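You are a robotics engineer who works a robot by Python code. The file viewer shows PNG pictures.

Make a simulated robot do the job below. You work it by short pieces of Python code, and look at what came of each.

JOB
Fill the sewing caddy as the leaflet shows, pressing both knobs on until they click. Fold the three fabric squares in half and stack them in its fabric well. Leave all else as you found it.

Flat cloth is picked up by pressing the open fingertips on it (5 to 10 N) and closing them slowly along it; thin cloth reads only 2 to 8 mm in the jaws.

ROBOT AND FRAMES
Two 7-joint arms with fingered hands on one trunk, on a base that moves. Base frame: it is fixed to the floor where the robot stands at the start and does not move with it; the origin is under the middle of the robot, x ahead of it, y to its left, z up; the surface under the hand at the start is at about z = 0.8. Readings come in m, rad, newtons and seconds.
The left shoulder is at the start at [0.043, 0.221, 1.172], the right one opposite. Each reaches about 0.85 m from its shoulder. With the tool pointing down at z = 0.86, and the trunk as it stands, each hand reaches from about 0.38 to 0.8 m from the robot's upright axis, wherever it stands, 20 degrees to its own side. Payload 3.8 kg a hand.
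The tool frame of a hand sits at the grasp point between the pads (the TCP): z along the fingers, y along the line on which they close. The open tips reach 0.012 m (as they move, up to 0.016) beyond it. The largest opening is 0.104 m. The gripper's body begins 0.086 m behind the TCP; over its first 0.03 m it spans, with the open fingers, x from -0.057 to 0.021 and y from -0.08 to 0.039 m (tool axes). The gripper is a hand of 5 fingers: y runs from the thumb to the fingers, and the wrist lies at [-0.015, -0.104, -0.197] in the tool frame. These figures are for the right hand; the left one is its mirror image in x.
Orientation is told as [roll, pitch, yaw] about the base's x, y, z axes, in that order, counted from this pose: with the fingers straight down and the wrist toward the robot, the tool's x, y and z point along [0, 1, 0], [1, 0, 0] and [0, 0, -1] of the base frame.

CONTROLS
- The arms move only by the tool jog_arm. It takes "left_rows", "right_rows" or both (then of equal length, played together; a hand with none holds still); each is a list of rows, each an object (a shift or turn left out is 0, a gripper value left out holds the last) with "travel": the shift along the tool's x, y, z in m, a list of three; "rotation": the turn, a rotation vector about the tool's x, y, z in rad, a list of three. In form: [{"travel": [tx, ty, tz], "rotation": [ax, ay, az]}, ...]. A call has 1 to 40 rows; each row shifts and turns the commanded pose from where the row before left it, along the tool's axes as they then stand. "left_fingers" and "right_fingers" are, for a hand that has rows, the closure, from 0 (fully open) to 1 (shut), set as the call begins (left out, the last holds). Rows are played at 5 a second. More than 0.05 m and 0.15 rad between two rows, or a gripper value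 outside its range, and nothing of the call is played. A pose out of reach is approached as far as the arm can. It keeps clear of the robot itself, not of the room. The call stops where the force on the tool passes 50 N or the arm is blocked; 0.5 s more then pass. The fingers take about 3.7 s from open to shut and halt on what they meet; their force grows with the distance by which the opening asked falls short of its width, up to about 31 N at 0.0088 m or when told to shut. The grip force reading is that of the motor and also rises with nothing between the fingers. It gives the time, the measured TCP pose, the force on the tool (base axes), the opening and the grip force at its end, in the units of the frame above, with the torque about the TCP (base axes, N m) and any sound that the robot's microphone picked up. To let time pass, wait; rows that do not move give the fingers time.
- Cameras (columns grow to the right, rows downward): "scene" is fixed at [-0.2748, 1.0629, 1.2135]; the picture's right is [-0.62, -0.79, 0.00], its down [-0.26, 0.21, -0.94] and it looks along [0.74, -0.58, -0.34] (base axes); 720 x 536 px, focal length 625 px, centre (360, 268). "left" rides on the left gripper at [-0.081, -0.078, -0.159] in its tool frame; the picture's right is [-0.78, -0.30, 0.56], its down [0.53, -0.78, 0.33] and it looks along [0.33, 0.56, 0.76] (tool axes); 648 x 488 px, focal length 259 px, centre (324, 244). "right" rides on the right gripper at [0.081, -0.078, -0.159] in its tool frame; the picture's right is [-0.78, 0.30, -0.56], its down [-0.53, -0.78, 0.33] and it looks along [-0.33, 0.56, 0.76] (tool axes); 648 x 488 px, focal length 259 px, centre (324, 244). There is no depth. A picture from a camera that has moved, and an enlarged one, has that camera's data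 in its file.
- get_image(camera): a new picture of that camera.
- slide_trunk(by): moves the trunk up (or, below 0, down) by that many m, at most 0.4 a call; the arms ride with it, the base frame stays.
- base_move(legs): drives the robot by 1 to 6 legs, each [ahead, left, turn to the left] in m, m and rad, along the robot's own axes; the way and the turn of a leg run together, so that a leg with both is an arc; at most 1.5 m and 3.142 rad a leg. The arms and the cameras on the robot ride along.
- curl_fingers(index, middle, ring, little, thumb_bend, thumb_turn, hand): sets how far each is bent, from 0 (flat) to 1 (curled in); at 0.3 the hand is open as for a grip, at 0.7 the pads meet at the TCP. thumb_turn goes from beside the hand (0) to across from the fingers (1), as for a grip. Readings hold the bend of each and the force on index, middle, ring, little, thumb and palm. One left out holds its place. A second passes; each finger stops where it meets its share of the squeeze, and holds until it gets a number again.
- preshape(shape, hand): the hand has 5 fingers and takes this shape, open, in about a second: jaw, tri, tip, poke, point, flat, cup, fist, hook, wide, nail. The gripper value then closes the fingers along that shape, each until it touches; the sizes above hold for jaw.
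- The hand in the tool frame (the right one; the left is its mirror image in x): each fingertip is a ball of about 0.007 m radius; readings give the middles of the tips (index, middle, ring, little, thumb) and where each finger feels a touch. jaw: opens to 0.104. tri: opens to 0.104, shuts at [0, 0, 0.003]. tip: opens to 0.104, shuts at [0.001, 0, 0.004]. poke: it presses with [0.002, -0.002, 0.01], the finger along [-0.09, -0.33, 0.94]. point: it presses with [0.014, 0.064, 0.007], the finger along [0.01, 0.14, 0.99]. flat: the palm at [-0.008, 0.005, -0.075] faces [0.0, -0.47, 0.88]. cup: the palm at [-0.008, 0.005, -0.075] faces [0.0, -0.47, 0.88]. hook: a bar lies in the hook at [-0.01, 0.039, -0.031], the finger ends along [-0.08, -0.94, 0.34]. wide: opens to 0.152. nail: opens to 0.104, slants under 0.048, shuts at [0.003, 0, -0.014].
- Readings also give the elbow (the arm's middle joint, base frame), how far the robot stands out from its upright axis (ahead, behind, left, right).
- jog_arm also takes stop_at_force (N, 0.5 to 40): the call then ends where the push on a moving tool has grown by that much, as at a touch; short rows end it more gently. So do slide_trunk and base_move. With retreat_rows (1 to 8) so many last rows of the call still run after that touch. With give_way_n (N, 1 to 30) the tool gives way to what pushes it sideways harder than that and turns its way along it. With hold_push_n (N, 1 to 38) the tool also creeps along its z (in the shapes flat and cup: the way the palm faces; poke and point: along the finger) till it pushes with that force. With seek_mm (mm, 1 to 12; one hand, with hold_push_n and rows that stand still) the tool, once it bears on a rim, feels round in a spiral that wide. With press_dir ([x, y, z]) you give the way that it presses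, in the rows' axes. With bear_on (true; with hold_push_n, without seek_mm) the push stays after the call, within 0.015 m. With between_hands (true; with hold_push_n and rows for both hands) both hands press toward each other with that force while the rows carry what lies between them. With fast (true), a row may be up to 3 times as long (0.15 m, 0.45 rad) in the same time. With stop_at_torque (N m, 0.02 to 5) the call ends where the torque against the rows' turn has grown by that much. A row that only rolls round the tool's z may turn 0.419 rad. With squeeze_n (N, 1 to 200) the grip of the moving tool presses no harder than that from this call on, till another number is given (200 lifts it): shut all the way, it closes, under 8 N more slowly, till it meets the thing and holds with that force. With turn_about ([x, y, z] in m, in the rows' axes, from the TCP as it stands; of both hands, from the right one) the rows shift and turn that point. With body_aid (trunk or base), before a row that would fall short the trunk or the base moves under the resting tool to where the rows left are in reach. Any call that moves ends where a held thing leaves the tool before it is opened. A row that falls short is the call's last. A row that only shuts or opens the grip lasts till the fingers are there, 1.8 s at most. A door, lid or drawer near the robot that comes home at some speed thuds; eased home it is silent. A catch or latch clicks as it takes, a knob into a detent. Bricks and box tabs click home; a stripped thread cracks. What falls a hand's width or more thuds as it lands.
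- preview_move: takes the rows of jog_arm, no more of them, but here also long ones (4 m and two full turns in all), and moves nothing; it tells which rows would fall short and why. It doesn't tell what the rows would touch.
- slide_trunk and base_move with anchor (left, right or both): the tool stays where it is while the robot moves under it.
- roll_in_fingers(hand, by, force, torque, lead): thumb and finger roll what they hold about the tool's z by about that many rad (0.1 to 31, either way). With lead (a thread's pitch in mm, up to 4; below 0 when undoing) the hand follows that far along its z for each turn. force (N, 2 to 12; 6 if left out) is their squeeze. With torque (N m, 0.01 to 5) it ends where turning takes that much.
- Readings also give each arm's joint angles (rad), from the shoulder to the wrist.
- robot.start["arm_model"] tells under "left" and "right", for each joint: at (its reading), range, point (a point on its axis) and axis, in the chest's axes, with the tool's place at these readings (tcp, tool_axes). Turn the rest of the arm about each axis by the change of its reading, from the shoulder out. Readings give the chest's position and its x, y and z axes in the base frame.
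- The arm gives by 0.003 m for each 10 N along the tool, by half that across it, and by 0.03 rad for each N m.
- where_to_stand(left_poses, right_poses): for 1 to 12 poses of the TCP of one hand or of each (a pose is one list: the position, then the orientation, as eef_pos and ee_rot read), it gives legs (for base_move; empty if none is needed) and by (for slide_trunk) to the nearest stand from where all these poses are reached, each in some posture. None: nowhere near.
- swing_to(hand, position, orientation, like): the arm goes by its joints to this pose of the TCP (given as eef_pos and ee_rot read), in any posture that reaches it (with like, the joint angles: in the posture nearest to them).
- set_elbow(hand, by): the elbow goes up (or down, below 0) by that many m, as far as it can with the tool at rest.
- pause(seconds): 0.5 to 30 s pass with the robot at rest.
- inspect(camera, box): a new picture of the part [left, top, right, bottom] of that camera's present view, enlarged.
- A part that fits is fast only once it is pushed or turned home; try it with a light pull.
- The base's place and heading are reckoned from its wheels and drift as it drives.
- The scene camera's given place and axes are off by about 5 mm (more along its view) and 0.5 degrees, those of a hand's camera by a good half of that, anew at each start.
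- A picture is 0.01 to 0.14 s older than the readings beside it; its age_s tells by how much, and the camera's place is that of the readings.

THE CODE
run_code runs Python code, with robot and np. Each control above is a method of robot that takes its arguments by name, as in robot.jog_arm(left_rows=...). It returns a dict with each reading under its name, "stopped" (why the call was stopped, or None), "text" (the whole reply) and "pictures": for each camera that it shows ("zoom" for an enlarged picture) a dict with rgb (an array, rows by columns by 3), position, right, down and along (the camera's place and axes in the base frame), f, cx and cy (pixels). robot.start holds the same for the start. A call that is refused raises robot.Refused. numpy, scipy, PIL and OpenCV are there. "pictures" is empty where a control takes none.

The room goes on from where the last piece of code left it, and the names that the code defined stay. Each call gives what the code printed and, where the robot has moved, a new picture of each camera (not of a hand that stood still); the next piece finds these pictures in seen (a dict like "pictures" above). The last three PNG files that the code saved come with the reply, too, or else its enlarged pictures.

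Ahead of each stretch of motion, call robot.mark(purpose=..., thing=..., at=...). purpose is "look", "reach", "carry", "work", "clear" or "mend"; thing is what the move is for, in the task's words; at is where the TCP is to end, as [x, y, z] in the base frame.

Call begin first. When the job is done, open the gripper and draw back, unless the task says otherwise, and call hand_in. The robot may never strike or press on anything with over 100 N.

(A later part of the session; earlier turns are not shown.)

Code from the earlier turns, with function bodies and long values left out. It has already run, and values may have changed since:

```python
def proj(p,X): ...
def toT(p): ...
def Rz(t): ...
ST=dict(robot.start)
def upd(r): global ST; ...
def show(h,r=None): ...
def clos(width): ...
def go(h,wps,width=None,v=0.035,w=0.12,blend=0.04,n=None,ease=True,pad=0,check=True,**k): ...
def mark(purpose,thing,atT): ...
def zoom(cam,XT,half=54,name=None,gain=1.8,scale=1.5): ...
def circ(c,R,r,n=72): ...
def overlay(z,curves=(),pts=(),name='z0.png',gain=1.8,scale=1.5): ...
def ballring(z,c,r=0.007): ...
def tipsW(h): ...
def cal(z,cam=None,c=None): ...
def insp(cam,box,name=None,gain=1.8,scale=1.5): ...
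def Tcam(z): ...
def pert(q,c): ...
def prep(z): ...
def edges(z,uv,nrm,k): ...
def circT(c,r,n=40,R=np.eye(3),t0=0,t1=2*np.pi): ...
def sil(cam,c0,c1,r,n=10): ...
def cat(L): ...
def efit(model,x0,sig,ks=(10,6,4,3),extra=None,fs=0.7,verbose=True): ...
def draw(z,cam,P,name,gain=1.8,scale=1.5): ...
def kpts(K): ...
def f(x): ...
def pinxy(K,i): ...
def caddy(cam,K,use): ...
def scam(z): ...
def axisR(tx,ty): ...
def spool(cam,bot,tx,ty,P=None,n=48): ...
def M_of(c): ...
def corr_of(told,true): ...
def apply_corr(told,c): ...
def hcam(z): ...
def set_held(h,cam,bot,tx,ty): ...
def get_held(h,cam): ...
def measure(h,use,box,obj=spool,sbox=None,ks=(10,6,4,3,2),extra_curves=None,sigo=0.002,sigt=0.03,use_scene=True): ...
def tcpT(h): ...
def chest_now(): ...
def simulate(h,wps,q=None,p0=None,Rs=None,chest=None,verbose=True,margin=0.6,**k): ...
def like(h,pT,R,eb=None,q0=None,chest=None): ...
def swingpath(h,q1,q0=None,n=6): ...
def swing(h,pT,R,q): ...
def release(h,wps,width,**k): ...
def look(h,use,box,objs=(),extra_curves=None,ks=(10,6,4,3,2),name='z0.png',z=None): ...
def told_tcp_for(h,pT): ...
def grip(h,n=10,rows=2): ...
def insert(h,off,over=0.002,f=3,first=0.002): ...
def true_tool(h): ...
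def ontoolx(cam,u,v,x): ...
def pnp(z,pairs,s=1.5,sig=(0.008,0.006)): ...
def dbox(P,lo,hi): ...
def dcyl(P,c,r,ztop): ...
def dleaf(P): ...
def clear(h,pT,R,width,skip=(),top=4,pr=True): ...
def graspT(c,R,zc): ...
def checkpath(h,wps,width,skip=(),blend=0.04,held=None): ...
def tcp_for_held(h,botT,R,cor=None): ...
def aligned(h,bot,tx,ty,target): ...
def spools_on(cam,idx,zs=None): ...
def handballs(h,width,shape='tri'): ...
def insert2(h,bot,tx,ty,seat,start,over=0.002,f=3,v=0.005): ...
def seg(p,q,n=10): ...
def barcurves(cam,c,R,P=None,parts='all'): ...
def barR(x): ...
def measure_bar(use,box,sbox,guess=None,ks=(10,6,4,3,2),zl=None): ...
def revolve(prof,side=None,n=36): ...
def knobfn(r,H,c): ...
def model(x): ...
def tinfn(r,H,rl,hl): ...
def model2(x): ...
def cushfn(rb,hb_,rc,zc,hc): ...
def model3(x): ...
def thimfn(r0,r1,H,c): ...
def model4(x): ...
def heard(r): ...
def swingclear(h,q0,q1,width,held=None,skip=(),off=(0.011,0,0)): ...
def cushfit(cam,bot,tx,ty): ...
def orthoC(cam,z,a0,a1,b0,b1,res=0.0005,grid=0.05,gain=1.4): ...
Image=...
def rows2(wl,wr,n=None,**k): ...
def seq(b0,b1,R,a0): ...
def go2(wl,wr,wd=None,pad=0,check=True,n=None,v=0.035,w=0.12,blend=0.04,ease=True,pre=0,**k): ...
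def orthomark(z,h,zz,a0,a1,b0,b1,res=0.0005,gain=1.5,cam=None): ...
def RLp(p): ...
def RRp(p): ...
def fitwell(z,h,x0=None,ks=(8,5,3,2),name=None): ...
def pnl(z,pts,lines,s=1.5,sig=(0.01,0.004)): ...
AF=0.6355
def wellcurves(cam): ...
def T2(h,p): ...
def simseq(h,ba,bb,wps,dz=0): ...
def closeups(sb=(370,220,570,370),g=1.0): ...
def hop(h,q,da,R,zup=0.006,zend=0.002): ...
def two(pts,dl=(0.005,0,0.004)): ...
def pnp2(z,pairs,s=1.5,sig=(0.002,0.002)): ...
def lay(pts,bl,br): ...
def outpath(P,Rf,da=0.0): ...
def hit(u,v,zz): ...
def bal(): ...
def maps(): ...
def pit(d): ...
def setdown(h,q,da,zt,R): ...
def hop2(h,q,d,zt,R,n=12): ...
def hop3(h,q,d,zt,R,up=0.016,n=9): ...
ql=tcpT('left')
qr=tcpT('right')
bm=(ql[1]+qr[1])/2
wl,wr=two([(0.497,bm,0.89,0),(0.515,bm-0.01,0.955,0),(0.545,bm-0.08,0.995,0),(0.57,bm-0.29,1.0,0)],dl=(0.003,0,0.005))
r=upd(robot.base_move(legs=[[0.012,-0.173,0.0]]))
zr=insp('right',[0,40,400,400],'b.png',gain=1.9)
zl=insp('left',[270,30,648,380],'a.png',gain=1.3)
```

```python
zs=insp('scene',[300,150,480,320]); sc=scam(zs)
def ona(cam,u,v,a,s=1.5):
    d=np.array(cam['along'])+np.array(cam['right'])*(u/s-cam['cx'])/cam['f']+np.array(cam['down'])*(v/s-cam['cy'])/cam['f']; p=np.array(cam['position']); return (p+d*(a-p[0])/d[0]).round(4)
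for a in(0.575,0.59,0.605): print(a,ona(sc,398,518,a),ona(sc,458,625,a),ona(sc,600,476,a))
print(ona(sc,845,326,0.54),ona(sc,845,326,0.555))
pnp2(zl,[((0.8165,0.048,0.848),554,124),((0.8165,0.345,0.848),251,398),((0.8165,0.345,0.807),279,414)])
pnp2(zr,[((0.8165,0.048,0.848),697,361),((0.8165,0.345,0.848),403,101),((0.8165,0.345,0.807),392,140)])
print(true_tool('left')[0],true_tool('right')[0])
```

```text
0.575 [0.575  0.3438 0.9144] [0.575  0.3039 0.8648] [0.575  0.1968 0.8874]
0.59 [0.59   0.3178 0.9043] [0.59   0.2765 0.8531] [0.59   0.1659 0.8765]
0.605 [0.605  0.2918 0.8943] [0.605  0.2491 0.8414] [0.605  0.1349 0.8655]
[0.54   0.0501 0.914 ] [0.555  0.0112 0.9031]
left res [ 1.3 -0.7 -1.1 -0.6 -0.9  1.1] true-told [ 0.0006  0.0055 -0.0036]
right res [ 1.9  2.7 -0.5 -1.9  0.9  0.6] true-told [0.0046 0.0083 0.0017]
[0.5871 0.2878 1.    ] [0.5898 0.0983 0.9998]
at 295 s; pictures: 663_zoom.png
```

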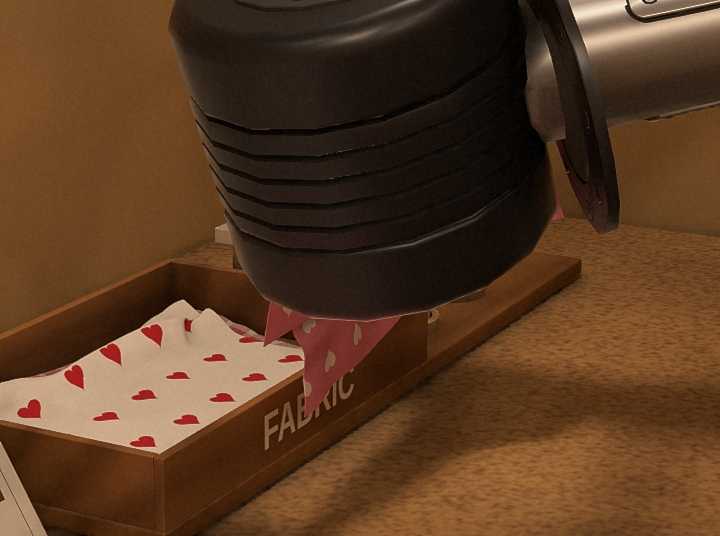

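```python
SPT=0.1858
def lay2(pts):
    """pts: (a left, a right, b left, z left, z right, pitch), true frame"""
    return ([(T2('left',(al,b,zl_)),RLp(p)) for al,ar,b,zl_,zr_,p in pts],[(T2('right',(ar,b-SPT,zr_)),RRp(p)) for al,ar,b,zl_,zr_,p in pts])
wl,wr=lay2([(0.62,0.62,0.305,1.003,1.003,0),(0.65,0.65,0.318,0.995,0.995,0),(0.653,0.655,0.318,0.956,0.956,0),(0.668,0.672,0.312,0.936,0.936,0)])
checkpath('left',wl,0.005,blend=0.015); checkpath('right',wr,0.005,blend=0.015)
r=go2(wl,wr,v=0.016,blend=0.015)
def wellviews(zz=0.812):
    insp('left',[290,40,648,470],'a.png',gain=1.5); insp('right',[0,40,400,470],'b.png',gain=2.1); insp('scene',[260,170,440,330],'c.png',gain=1.8)
wellviews()
```

```text
path clearance [('leaflet', 0.0727, [0.667, 0.307, 0.94]), ('well front', 0.079, [0.667, 0.307, 0.94]), ('well left', 0.081, [0.667, 0.307, 0.94]), ('well back', 0.1493, [0.667, 0.307, 0.94])]
path clearance [('well front', 0.08, [0.667, 0.118, 0.934]), ('well right', 0.1028, [0.667, 0.118, 0.934]), ('cush', 0.1234, [0.667, 0.118, 0.934]), ('bar', 0.124, [0.667, 0.118, 0.934])]
left t 297.3 T [0.6672 0.308  0.9396] rpy [-0.2  0.1 -6.1] w 0.0015 grip 17.8 F [ 0.2 -0.1  0.3] ff [0.1, 0.0, 0.1, 0.0, 0.1, 0.0] elbow [0.377 0.601 1.084] q [ 1.31  0.55 -1.2   1.68  0.75 -1.37  0.94] stopped: None
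right t 297.3 T [0.6671 0.1203 0.9347] rpy [-0.2  0.1  5.8] w 0.0015 grip 18.2 F [0.1 0.4 0.7] ff [0.0, 0.1, 0.1, 0.1, 0.1, 0.1] elbow [ 0.342 -0.133  1.051] q [ 1.09  0.67 -0.94  1.76  0.7  -1.39  0.75] stopped: None
[]
at 298 s; pictures: scene, right, left, a.png, b.png, c.png
```

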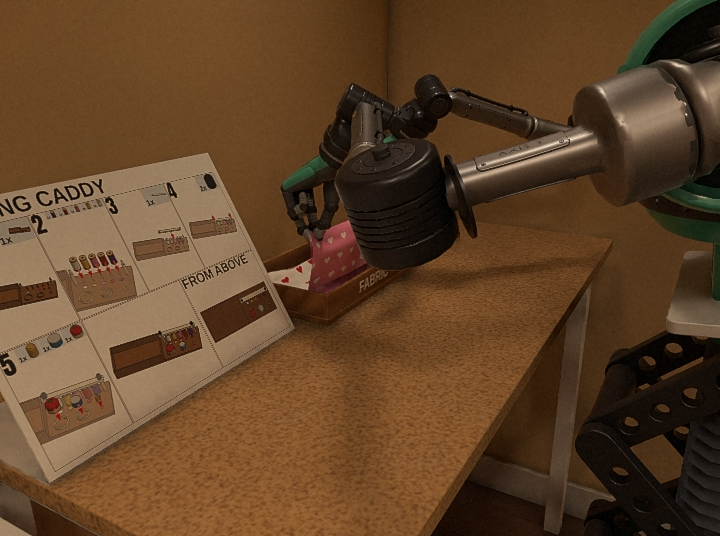

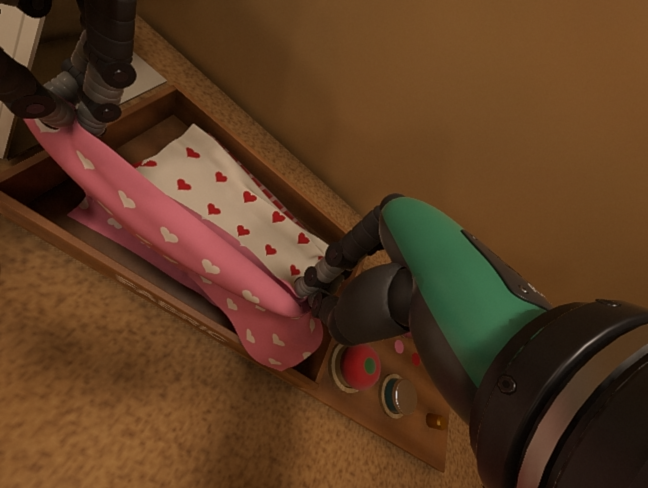

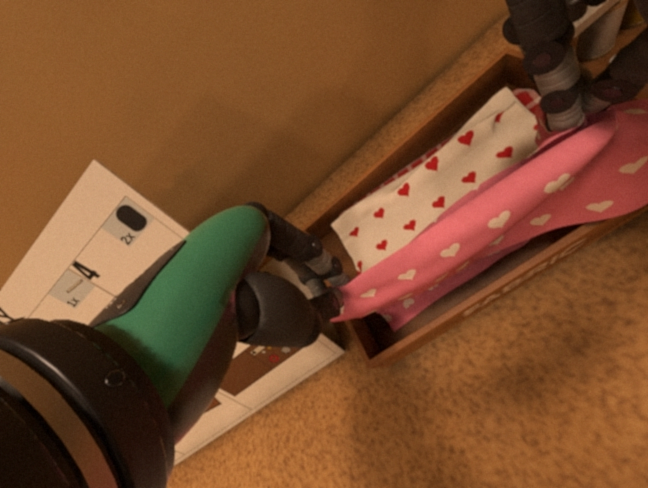

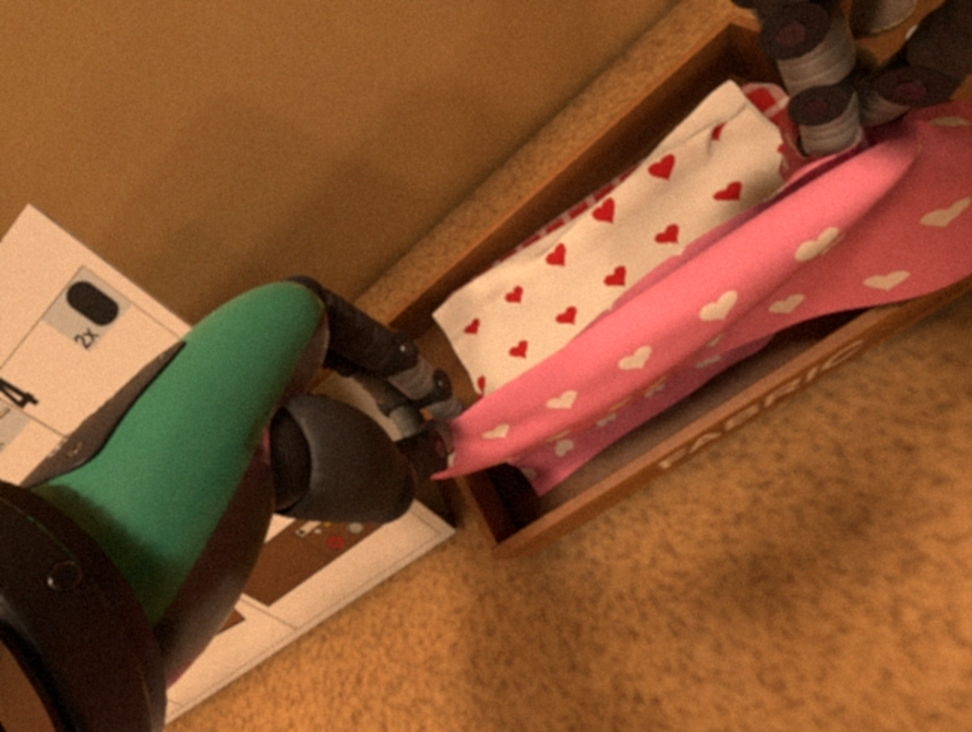

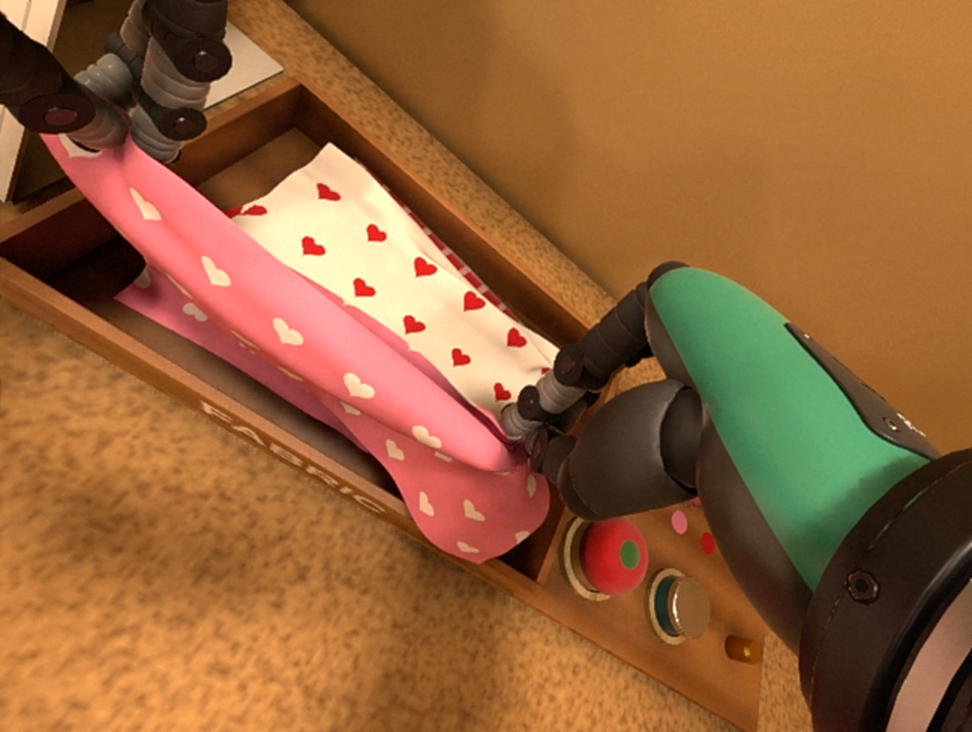

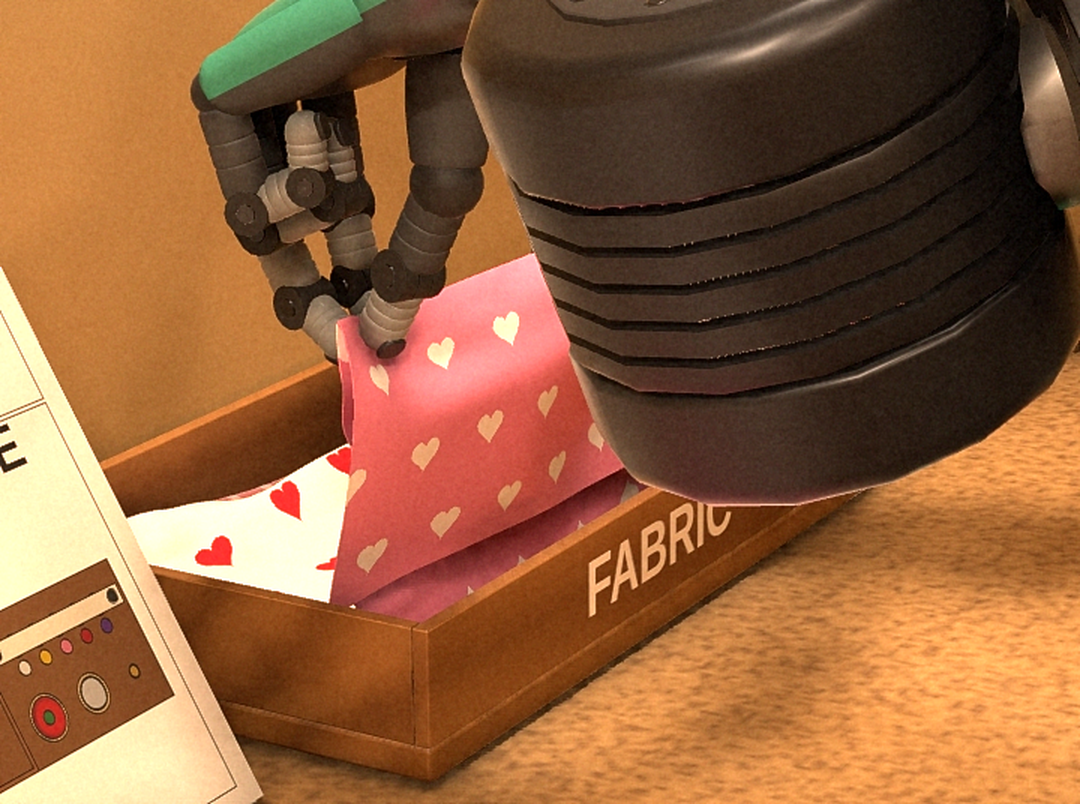

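```python
def wellmap(zz=0.81):
    fl=insp('left',[0,0,648,488]); fr=insp('right',[0,0,648,488])
    A=orthomark(fl,'left',zz,0.60,0.84,0.02,0.37,gain=1.6); B=orthomark(fr,'right',zz,0.60,0.84,0.02,0.37,gain=2.1)
    Image.fromarray(np.concatenate([A,B],1)).save('o.png')
wellmap()
zs=insp('scene',[260,170,440,330]); sc=scam(zs)
for a in(0.66,0.67,0.68): print(a,ona(sc,330,612,a),ona(sc,625,468,a))
print(true_tool('left')[0],true_tool('right')[0])
```

```text
0.66 [0.66   0.3612 0.8518] [0.66   0.1709 0.843 ]
0.67 [0.67   0.3469 0.845 ] [0.67   0.153  0.8361]
0.68 [0.68   0.3327 0.8382] [0.68   0.1352 0.8291]
[0.6679 0.3135 0.936 ] [0.6717 0.1286 0.9364]
at 298 s; pictures: o.png
```

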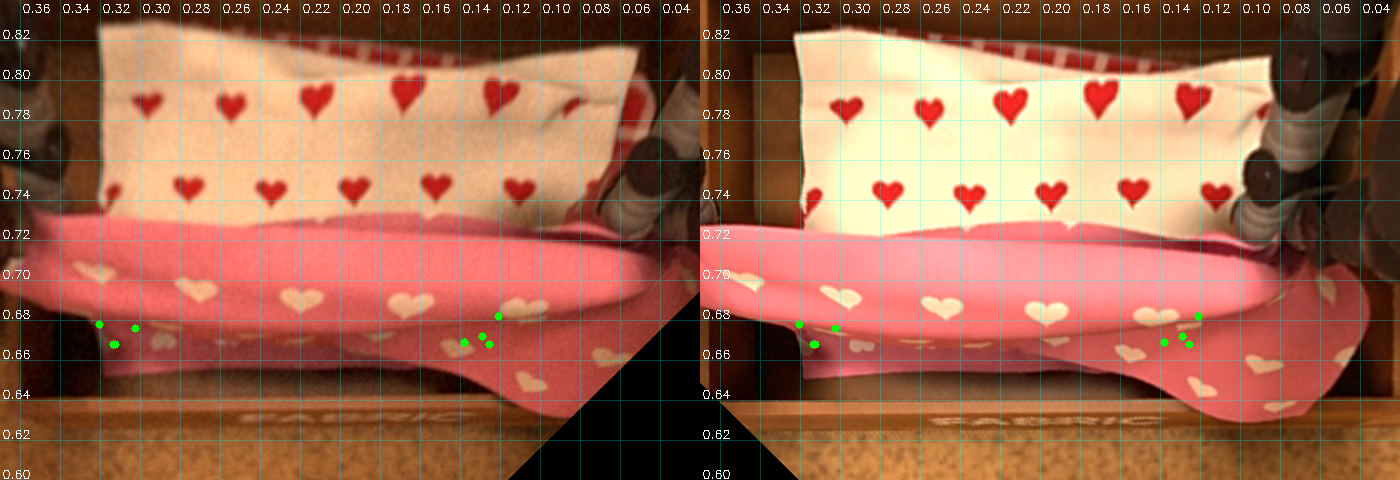

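```python
wl,wr=lay2([(0.663,0.672,0.302,0.924,0.924,0),(0.657,0.672,0.291,0.909,0.911,0)])
r=go2(wl,wr,n=5,blend=0.005)
wellmap(); insp('scene',[260,190,420,330],'c.png',gain=1.8); insp('right',[0,40,400,470],'b.png',gain=2.1);
```

```text
left t 299.5 T [0.6566 0.2859 0.9124] rpy [ 0.1 -0.3 -6. ] w 0.0015 grip 17.6 F [ 0.1 -0.5  0.3] ff [0.0, 0.0, 0.0, 0.0, 0.1, 0.0] elbow [0.378 0.588 1.071] q [ 1.26  0.5  -1.24  1.69  0.67 -1.36  1.  ] stopped: None
right t 299.5 T [0.6677 0.0972 0.9096] rpy [-0.  -0.3  6.4] w 0.0015 grip 17.6 F [0.1 0.6 0.2] ff [0.0, 0.1, 0.0, 0.1, 0.1, 0.1] elbow [ 0.326 -0.148  1.044] q [ 1.03  0.73 -0.93  1.76  0.7  -1.3   0.72] stopped: None
[]
at 300 s; pictures: scene, right, left, o.png, c.png, b.png
```

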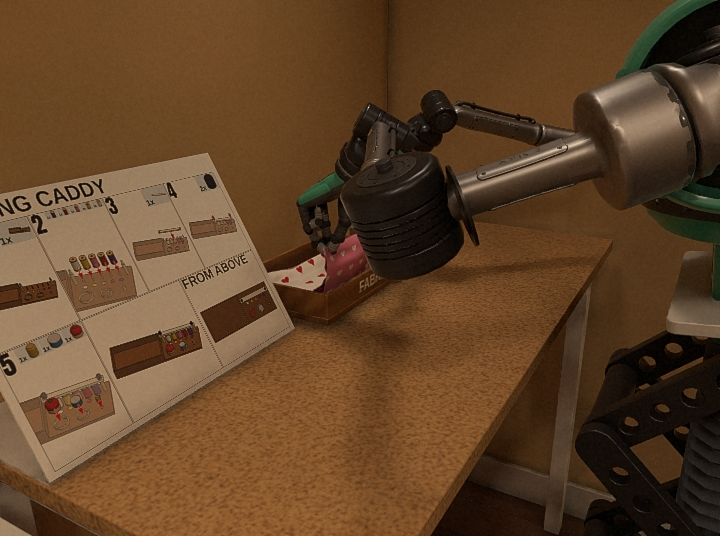

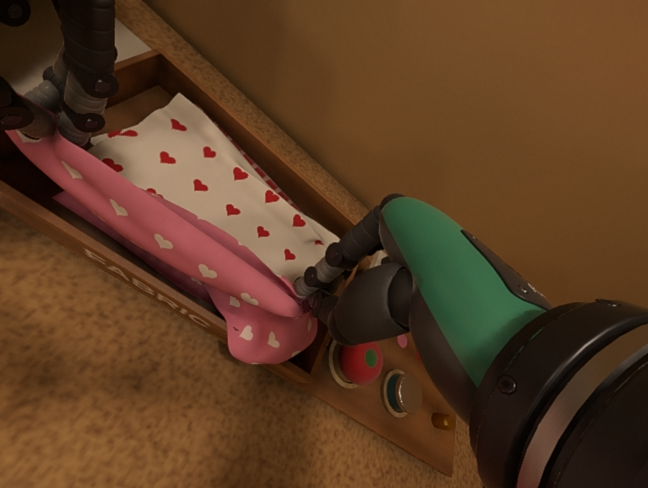

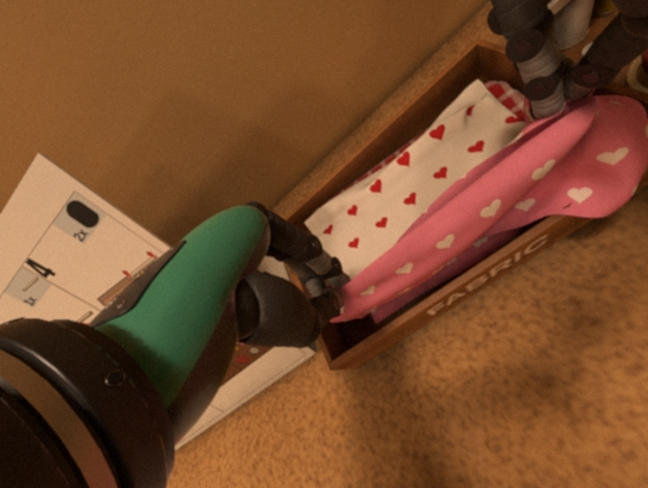

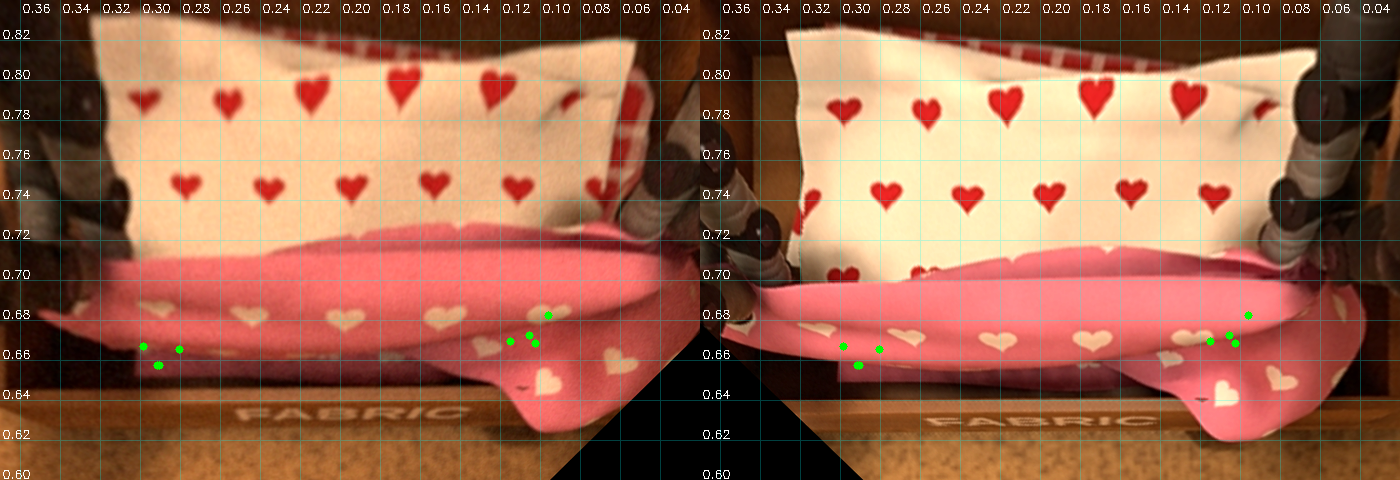

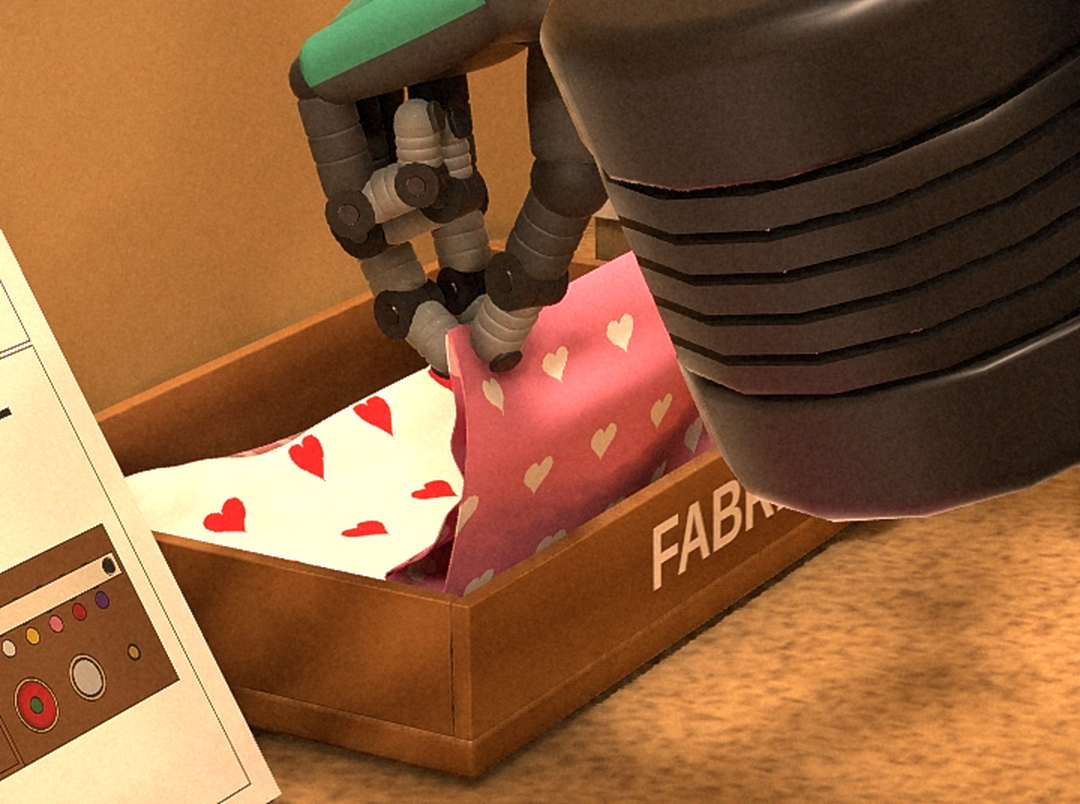

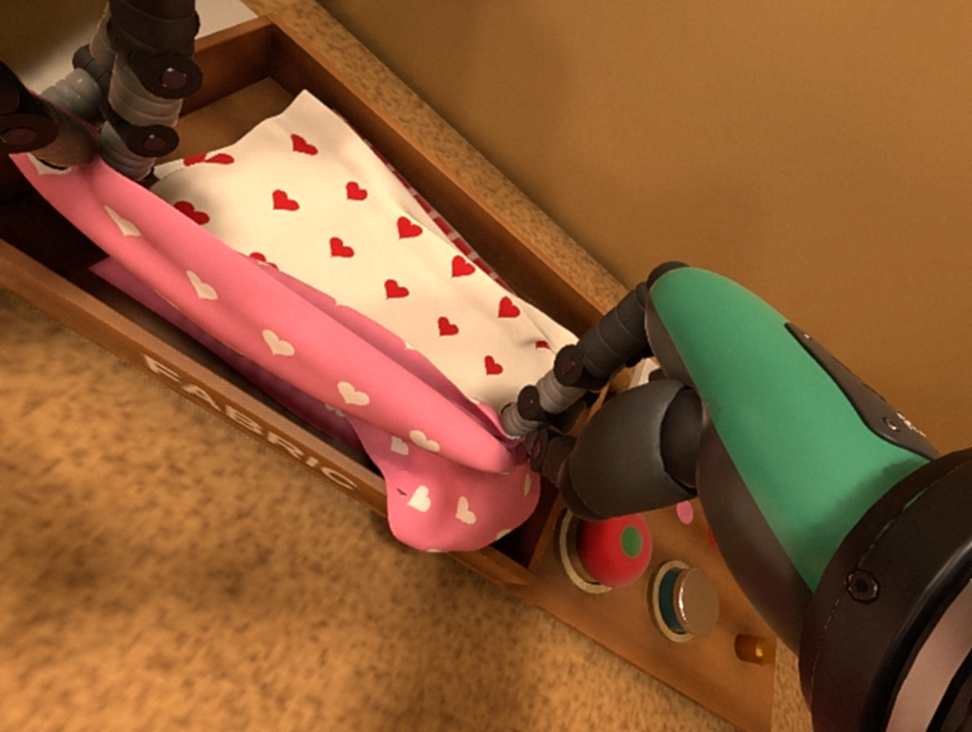

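```python
wl,wr=lay2([(0.674,0.692,0.290,0.901,0.902,2),(0.712,0.722,0.289,0.868,0.872,5)])
r=go2(wl,wr,v=0.012,blend=0.01)
wellmap(0.813); insp('scene',[260,190,420,330],'c.png',gain=1.8); insp('right',[0,40,400,470],'b.png',gain=2.1);
```

```text
left t 302.4 T [0.7118 0.2826 0.8715] rpy [-0.2 -4.6 -6. ] w 0.0015 grip 17.5 F [ 0.1 -0.1  0.1] ff [0.1, 0.0, 0.0, 0.0, 0.0, 0.1] elbow [0.382 0.563 1.057] q [ 1.23  0.42 -1.26  1.45  0.57 -1.16  0.96] stopped: None
right t 302.4 T [0.7171 0.0946 0.8694] rpy [ 0.2 -4.7  5.9] w 0.0011 grip 17.8 F [-0.   0.5  0.4] ff [0.0, 0.0, 0.1, 0.1, 0.0, 0.0] elbow [ 0.334 -0.129  1.033] q [ 1.02  0.65 -0.98  1.55  0.61 -1.1   0.69] stopped: None
[]
at 302 s; pictures: scene, right, left, o.png, c.png, b.png
```

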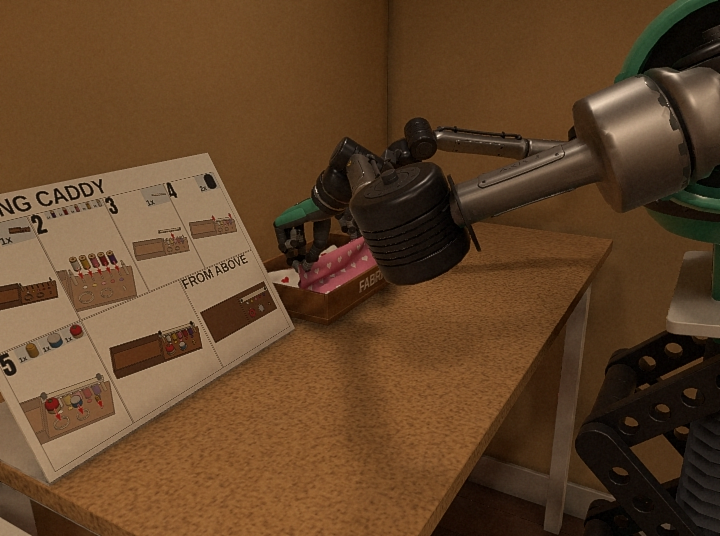

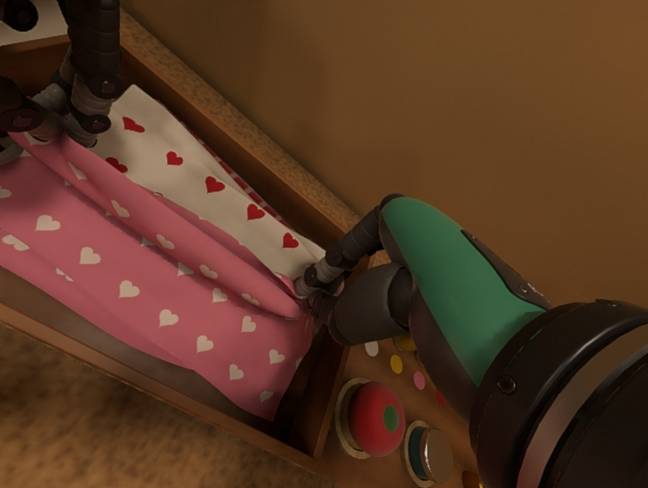

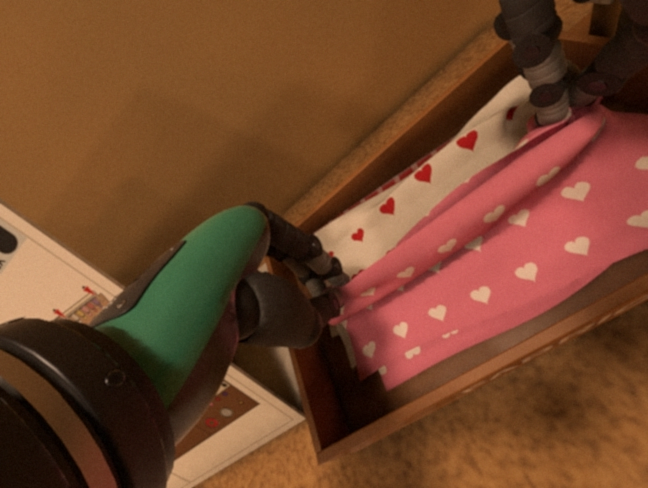

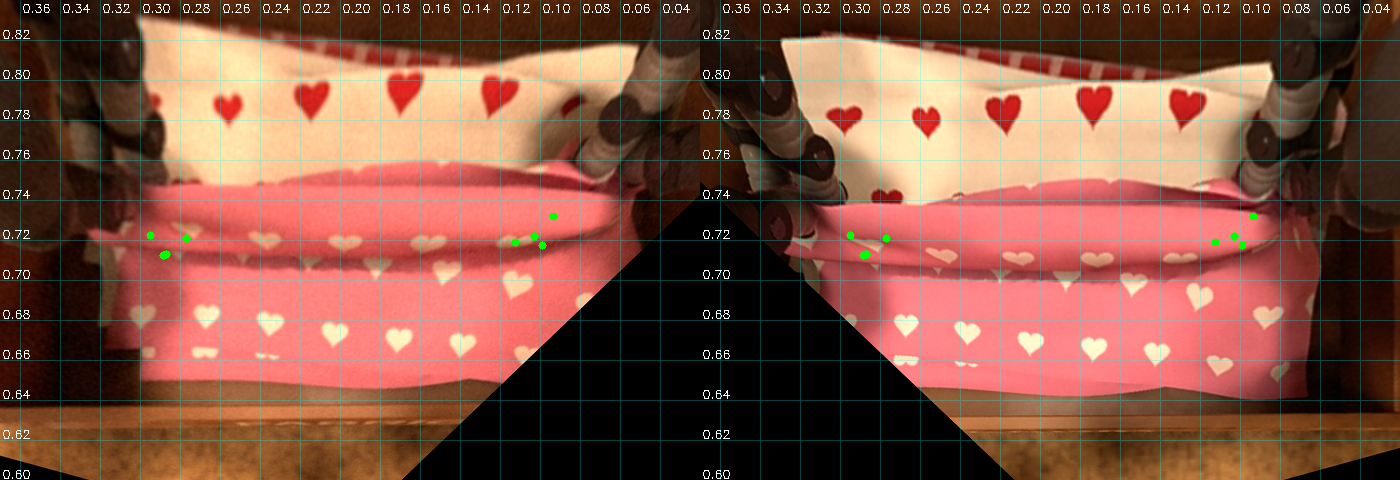

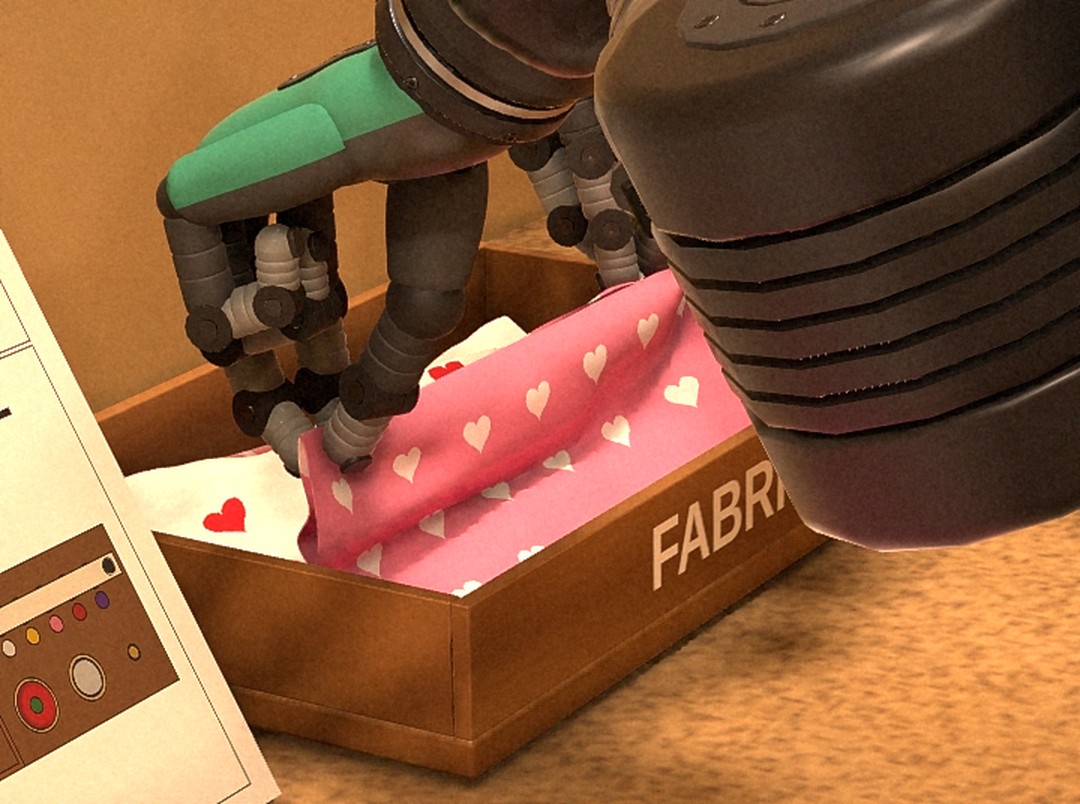

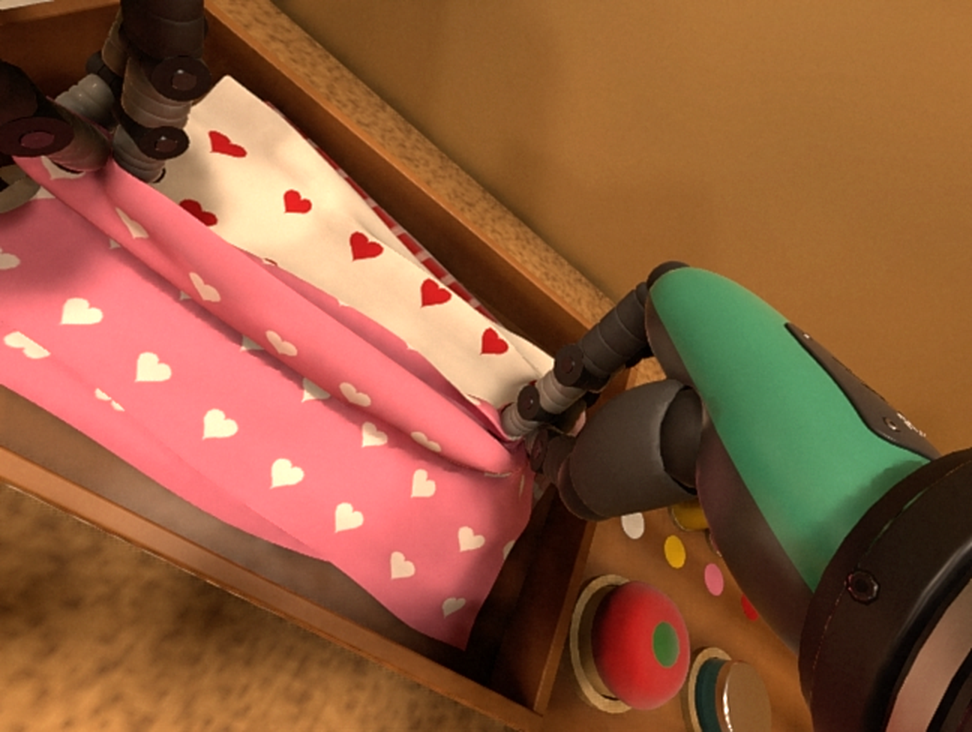

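```python
import inspect as _i
print(tcpT('left'),tcpT('right'))
print(true_tool('left'),true_tool('right'))
wellmap(0.818)
```

```text
[0.7118 0.2826 0.8715] [0.7171 0.0946 0.8694]
(array([0.7125, 0.2881, 0.8679]), array([[ 0.101 ,  0.9919,  0.0765],
       [ 0.9949, -0.1006, -0.009 ],
       [-0.0012,  0.077 , -0.997 ]])) (array([0.7217, 0.1029, 0.8711]), array([[-0.1032,  0.9913,  0.0812],
       [ 0.9947,  0.1027,  0.0104],
       [ 0.002 ,  0.0818, -0.9966]]))
at 302 s; pictures: o.png
```

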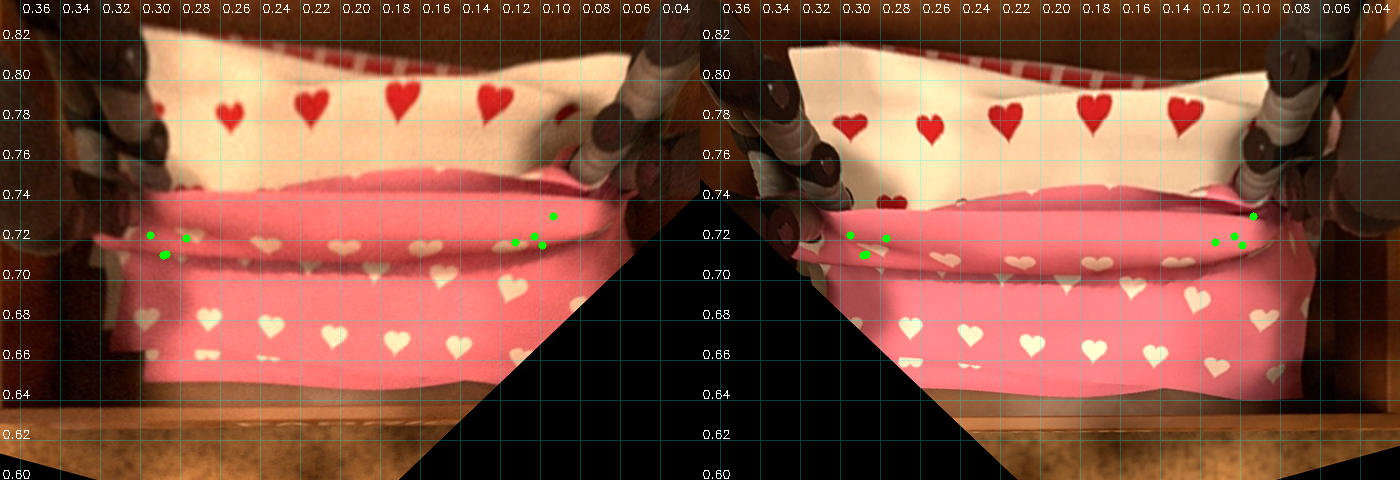

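```python
wl,wr=lay2([(0.735,0.740,0.289,0.851,0.854,7),(0.756,0.760,0.289,0.840,0.841,8)])
mark('carry','pink fabric square',(0.756,0.289,0.840))
r=go2(wl,wr,v=0.012,blend=0.01)
print(true_tool('left')[0],true_tool('right')[0])
wellmap(0.818)
```

```text
left t 304.1 T [0.7555 0.2838 0.8445] rpy [ 0.2 -8.1 -6. ] w 0.0015 grip 18.3 F [-0.1 -0.8  0.1] ff [0.0, 0.1, 0.0, 0.0, 0.0, 0.0] elbow [0.388 0.538 1.053] q [ 1.22  0.33 -1.3   1.22  0.51 -0.98  0.94] stopped: None
right t 304.1 T [0.7556 0.0943 0.84  ] rpy [-0.  -8.2  5.6] w 0.0011 grip 18.1 F [-0.3  0.6  0.6] ff [0.0, 0.1, 0.1, 0.0, 0.0, 0.2] elbow [ 0.345 -0.105  1.024] q [ 1.02  0.56 -0.99  1.35  0.54 -0.94  0.66] stopped: None
[]
[0.7561 0.2893 0.8409] [0.7602 0.1026 0.8417]
at 304 s; pictures: scene, right, left, o.png
```

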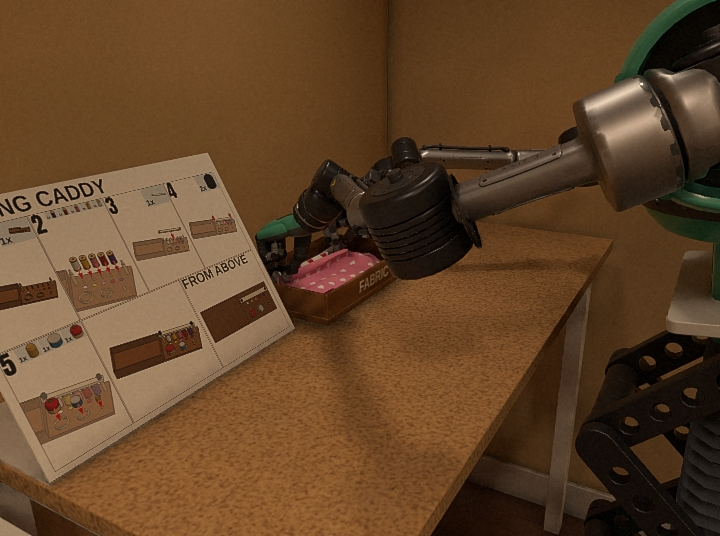

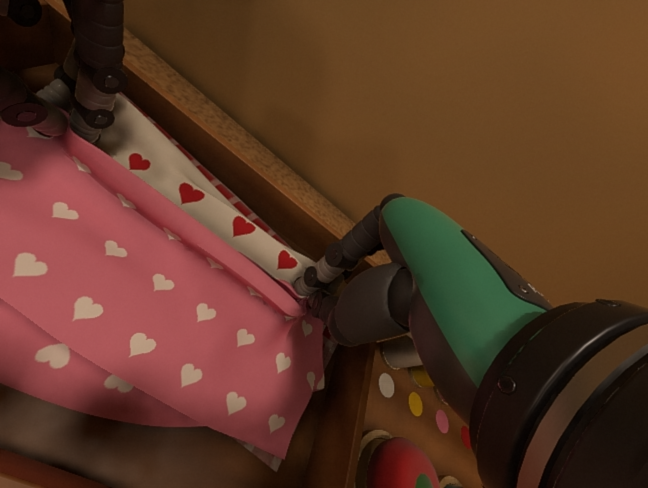

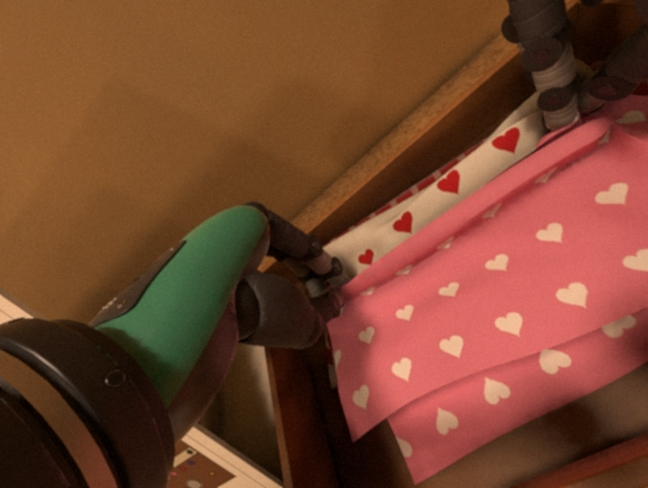

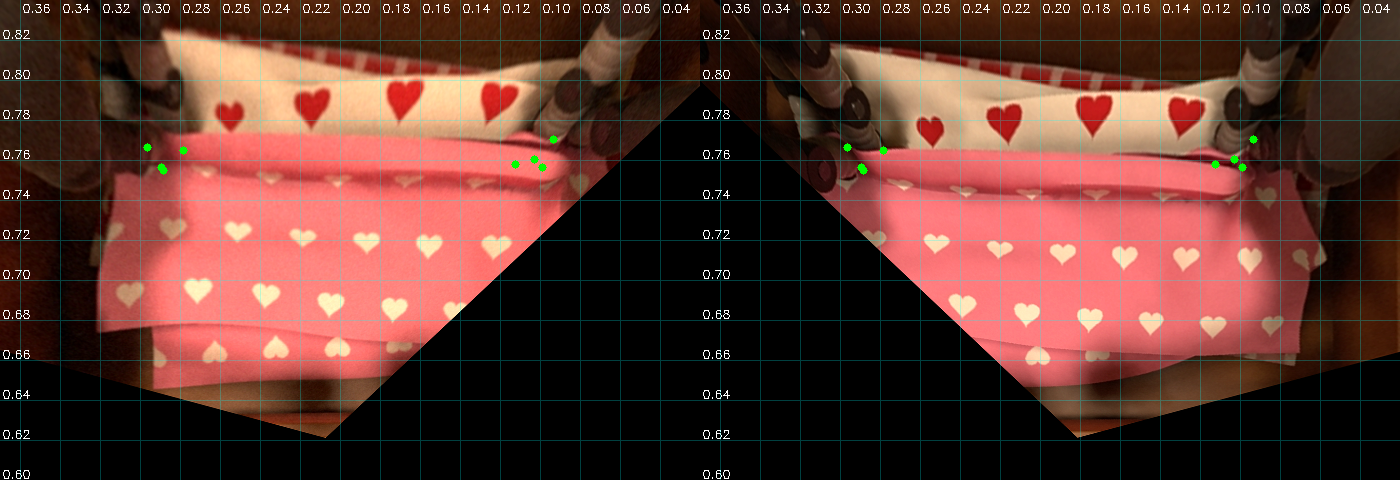

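```python
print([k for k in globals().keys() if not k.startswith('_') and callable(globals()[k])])
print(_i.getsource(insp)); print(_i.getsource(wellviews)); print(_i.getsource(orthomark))
A=insp('left',[260,280,520,488],'a.png',1.3)
B=insp('right',[100,280,360,488],'b.png',1.6)
C=insp('scene',[260,220,400,330],'c.png',1.6)
```

```text
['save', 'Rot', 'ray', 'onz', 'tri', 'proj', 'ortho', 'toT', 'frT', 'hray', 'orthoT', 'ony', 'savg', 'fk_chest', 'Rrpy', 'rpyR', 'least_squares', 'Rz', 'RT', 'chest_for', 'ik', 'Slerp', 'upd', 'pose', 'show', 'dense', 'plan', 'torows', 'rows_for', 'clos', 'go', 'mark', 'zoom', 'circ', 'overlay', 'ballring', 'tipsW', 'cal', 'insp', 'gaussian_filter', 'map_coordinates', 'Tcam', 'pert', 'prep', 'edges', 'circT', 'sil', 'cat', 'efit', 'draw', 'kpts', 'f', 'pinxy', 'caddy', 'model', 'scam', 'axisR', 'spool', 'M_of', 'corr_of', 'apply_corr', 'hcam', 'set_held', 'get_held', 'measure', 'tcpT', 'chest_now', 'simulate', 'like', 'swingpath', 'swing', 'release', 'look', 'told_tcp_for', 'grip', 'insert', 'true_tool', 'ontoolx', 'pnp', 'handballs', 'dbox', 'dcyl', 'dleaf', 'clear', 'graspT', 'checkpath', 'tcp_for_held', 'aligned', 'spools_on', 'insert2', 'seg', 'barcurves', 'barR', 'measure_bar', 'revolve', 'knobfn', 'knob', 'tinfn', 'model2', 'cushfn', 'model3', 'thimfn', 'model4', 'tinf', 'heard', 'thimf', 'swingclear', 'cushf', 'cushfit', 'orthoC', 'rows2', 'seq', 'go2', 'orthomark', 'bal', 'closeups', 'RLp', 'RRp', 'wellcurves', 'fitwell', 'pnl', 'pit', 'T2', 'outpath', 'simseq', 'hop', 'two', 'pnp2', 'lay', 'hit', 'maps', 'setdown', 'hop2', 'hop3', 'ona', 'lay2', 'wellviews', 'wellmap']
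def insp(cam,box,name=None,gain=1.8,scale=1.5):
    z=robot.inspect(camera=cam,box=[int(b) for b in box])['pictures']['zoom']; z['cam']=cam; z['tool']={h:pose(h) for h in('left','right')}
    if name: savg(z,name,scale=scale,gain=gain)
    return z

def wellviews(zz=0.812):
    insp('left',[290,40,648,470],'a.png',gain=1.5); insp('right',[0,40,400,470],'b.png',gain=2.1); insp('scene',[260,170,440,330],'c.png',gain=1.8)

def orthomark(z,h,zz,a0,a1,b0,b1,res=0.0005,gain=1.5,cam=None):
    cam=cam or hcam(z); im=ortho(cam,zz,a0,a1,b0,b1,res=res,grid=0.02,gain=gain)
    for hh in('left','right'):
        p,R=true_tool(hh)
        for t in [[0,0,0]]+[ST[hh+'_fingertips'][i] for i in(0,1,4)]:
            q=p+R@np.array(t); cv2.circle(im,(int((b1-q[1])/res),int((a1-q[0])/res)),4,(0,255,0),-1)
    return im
at 304 s; pictures: a.png, b.png, c.png
```

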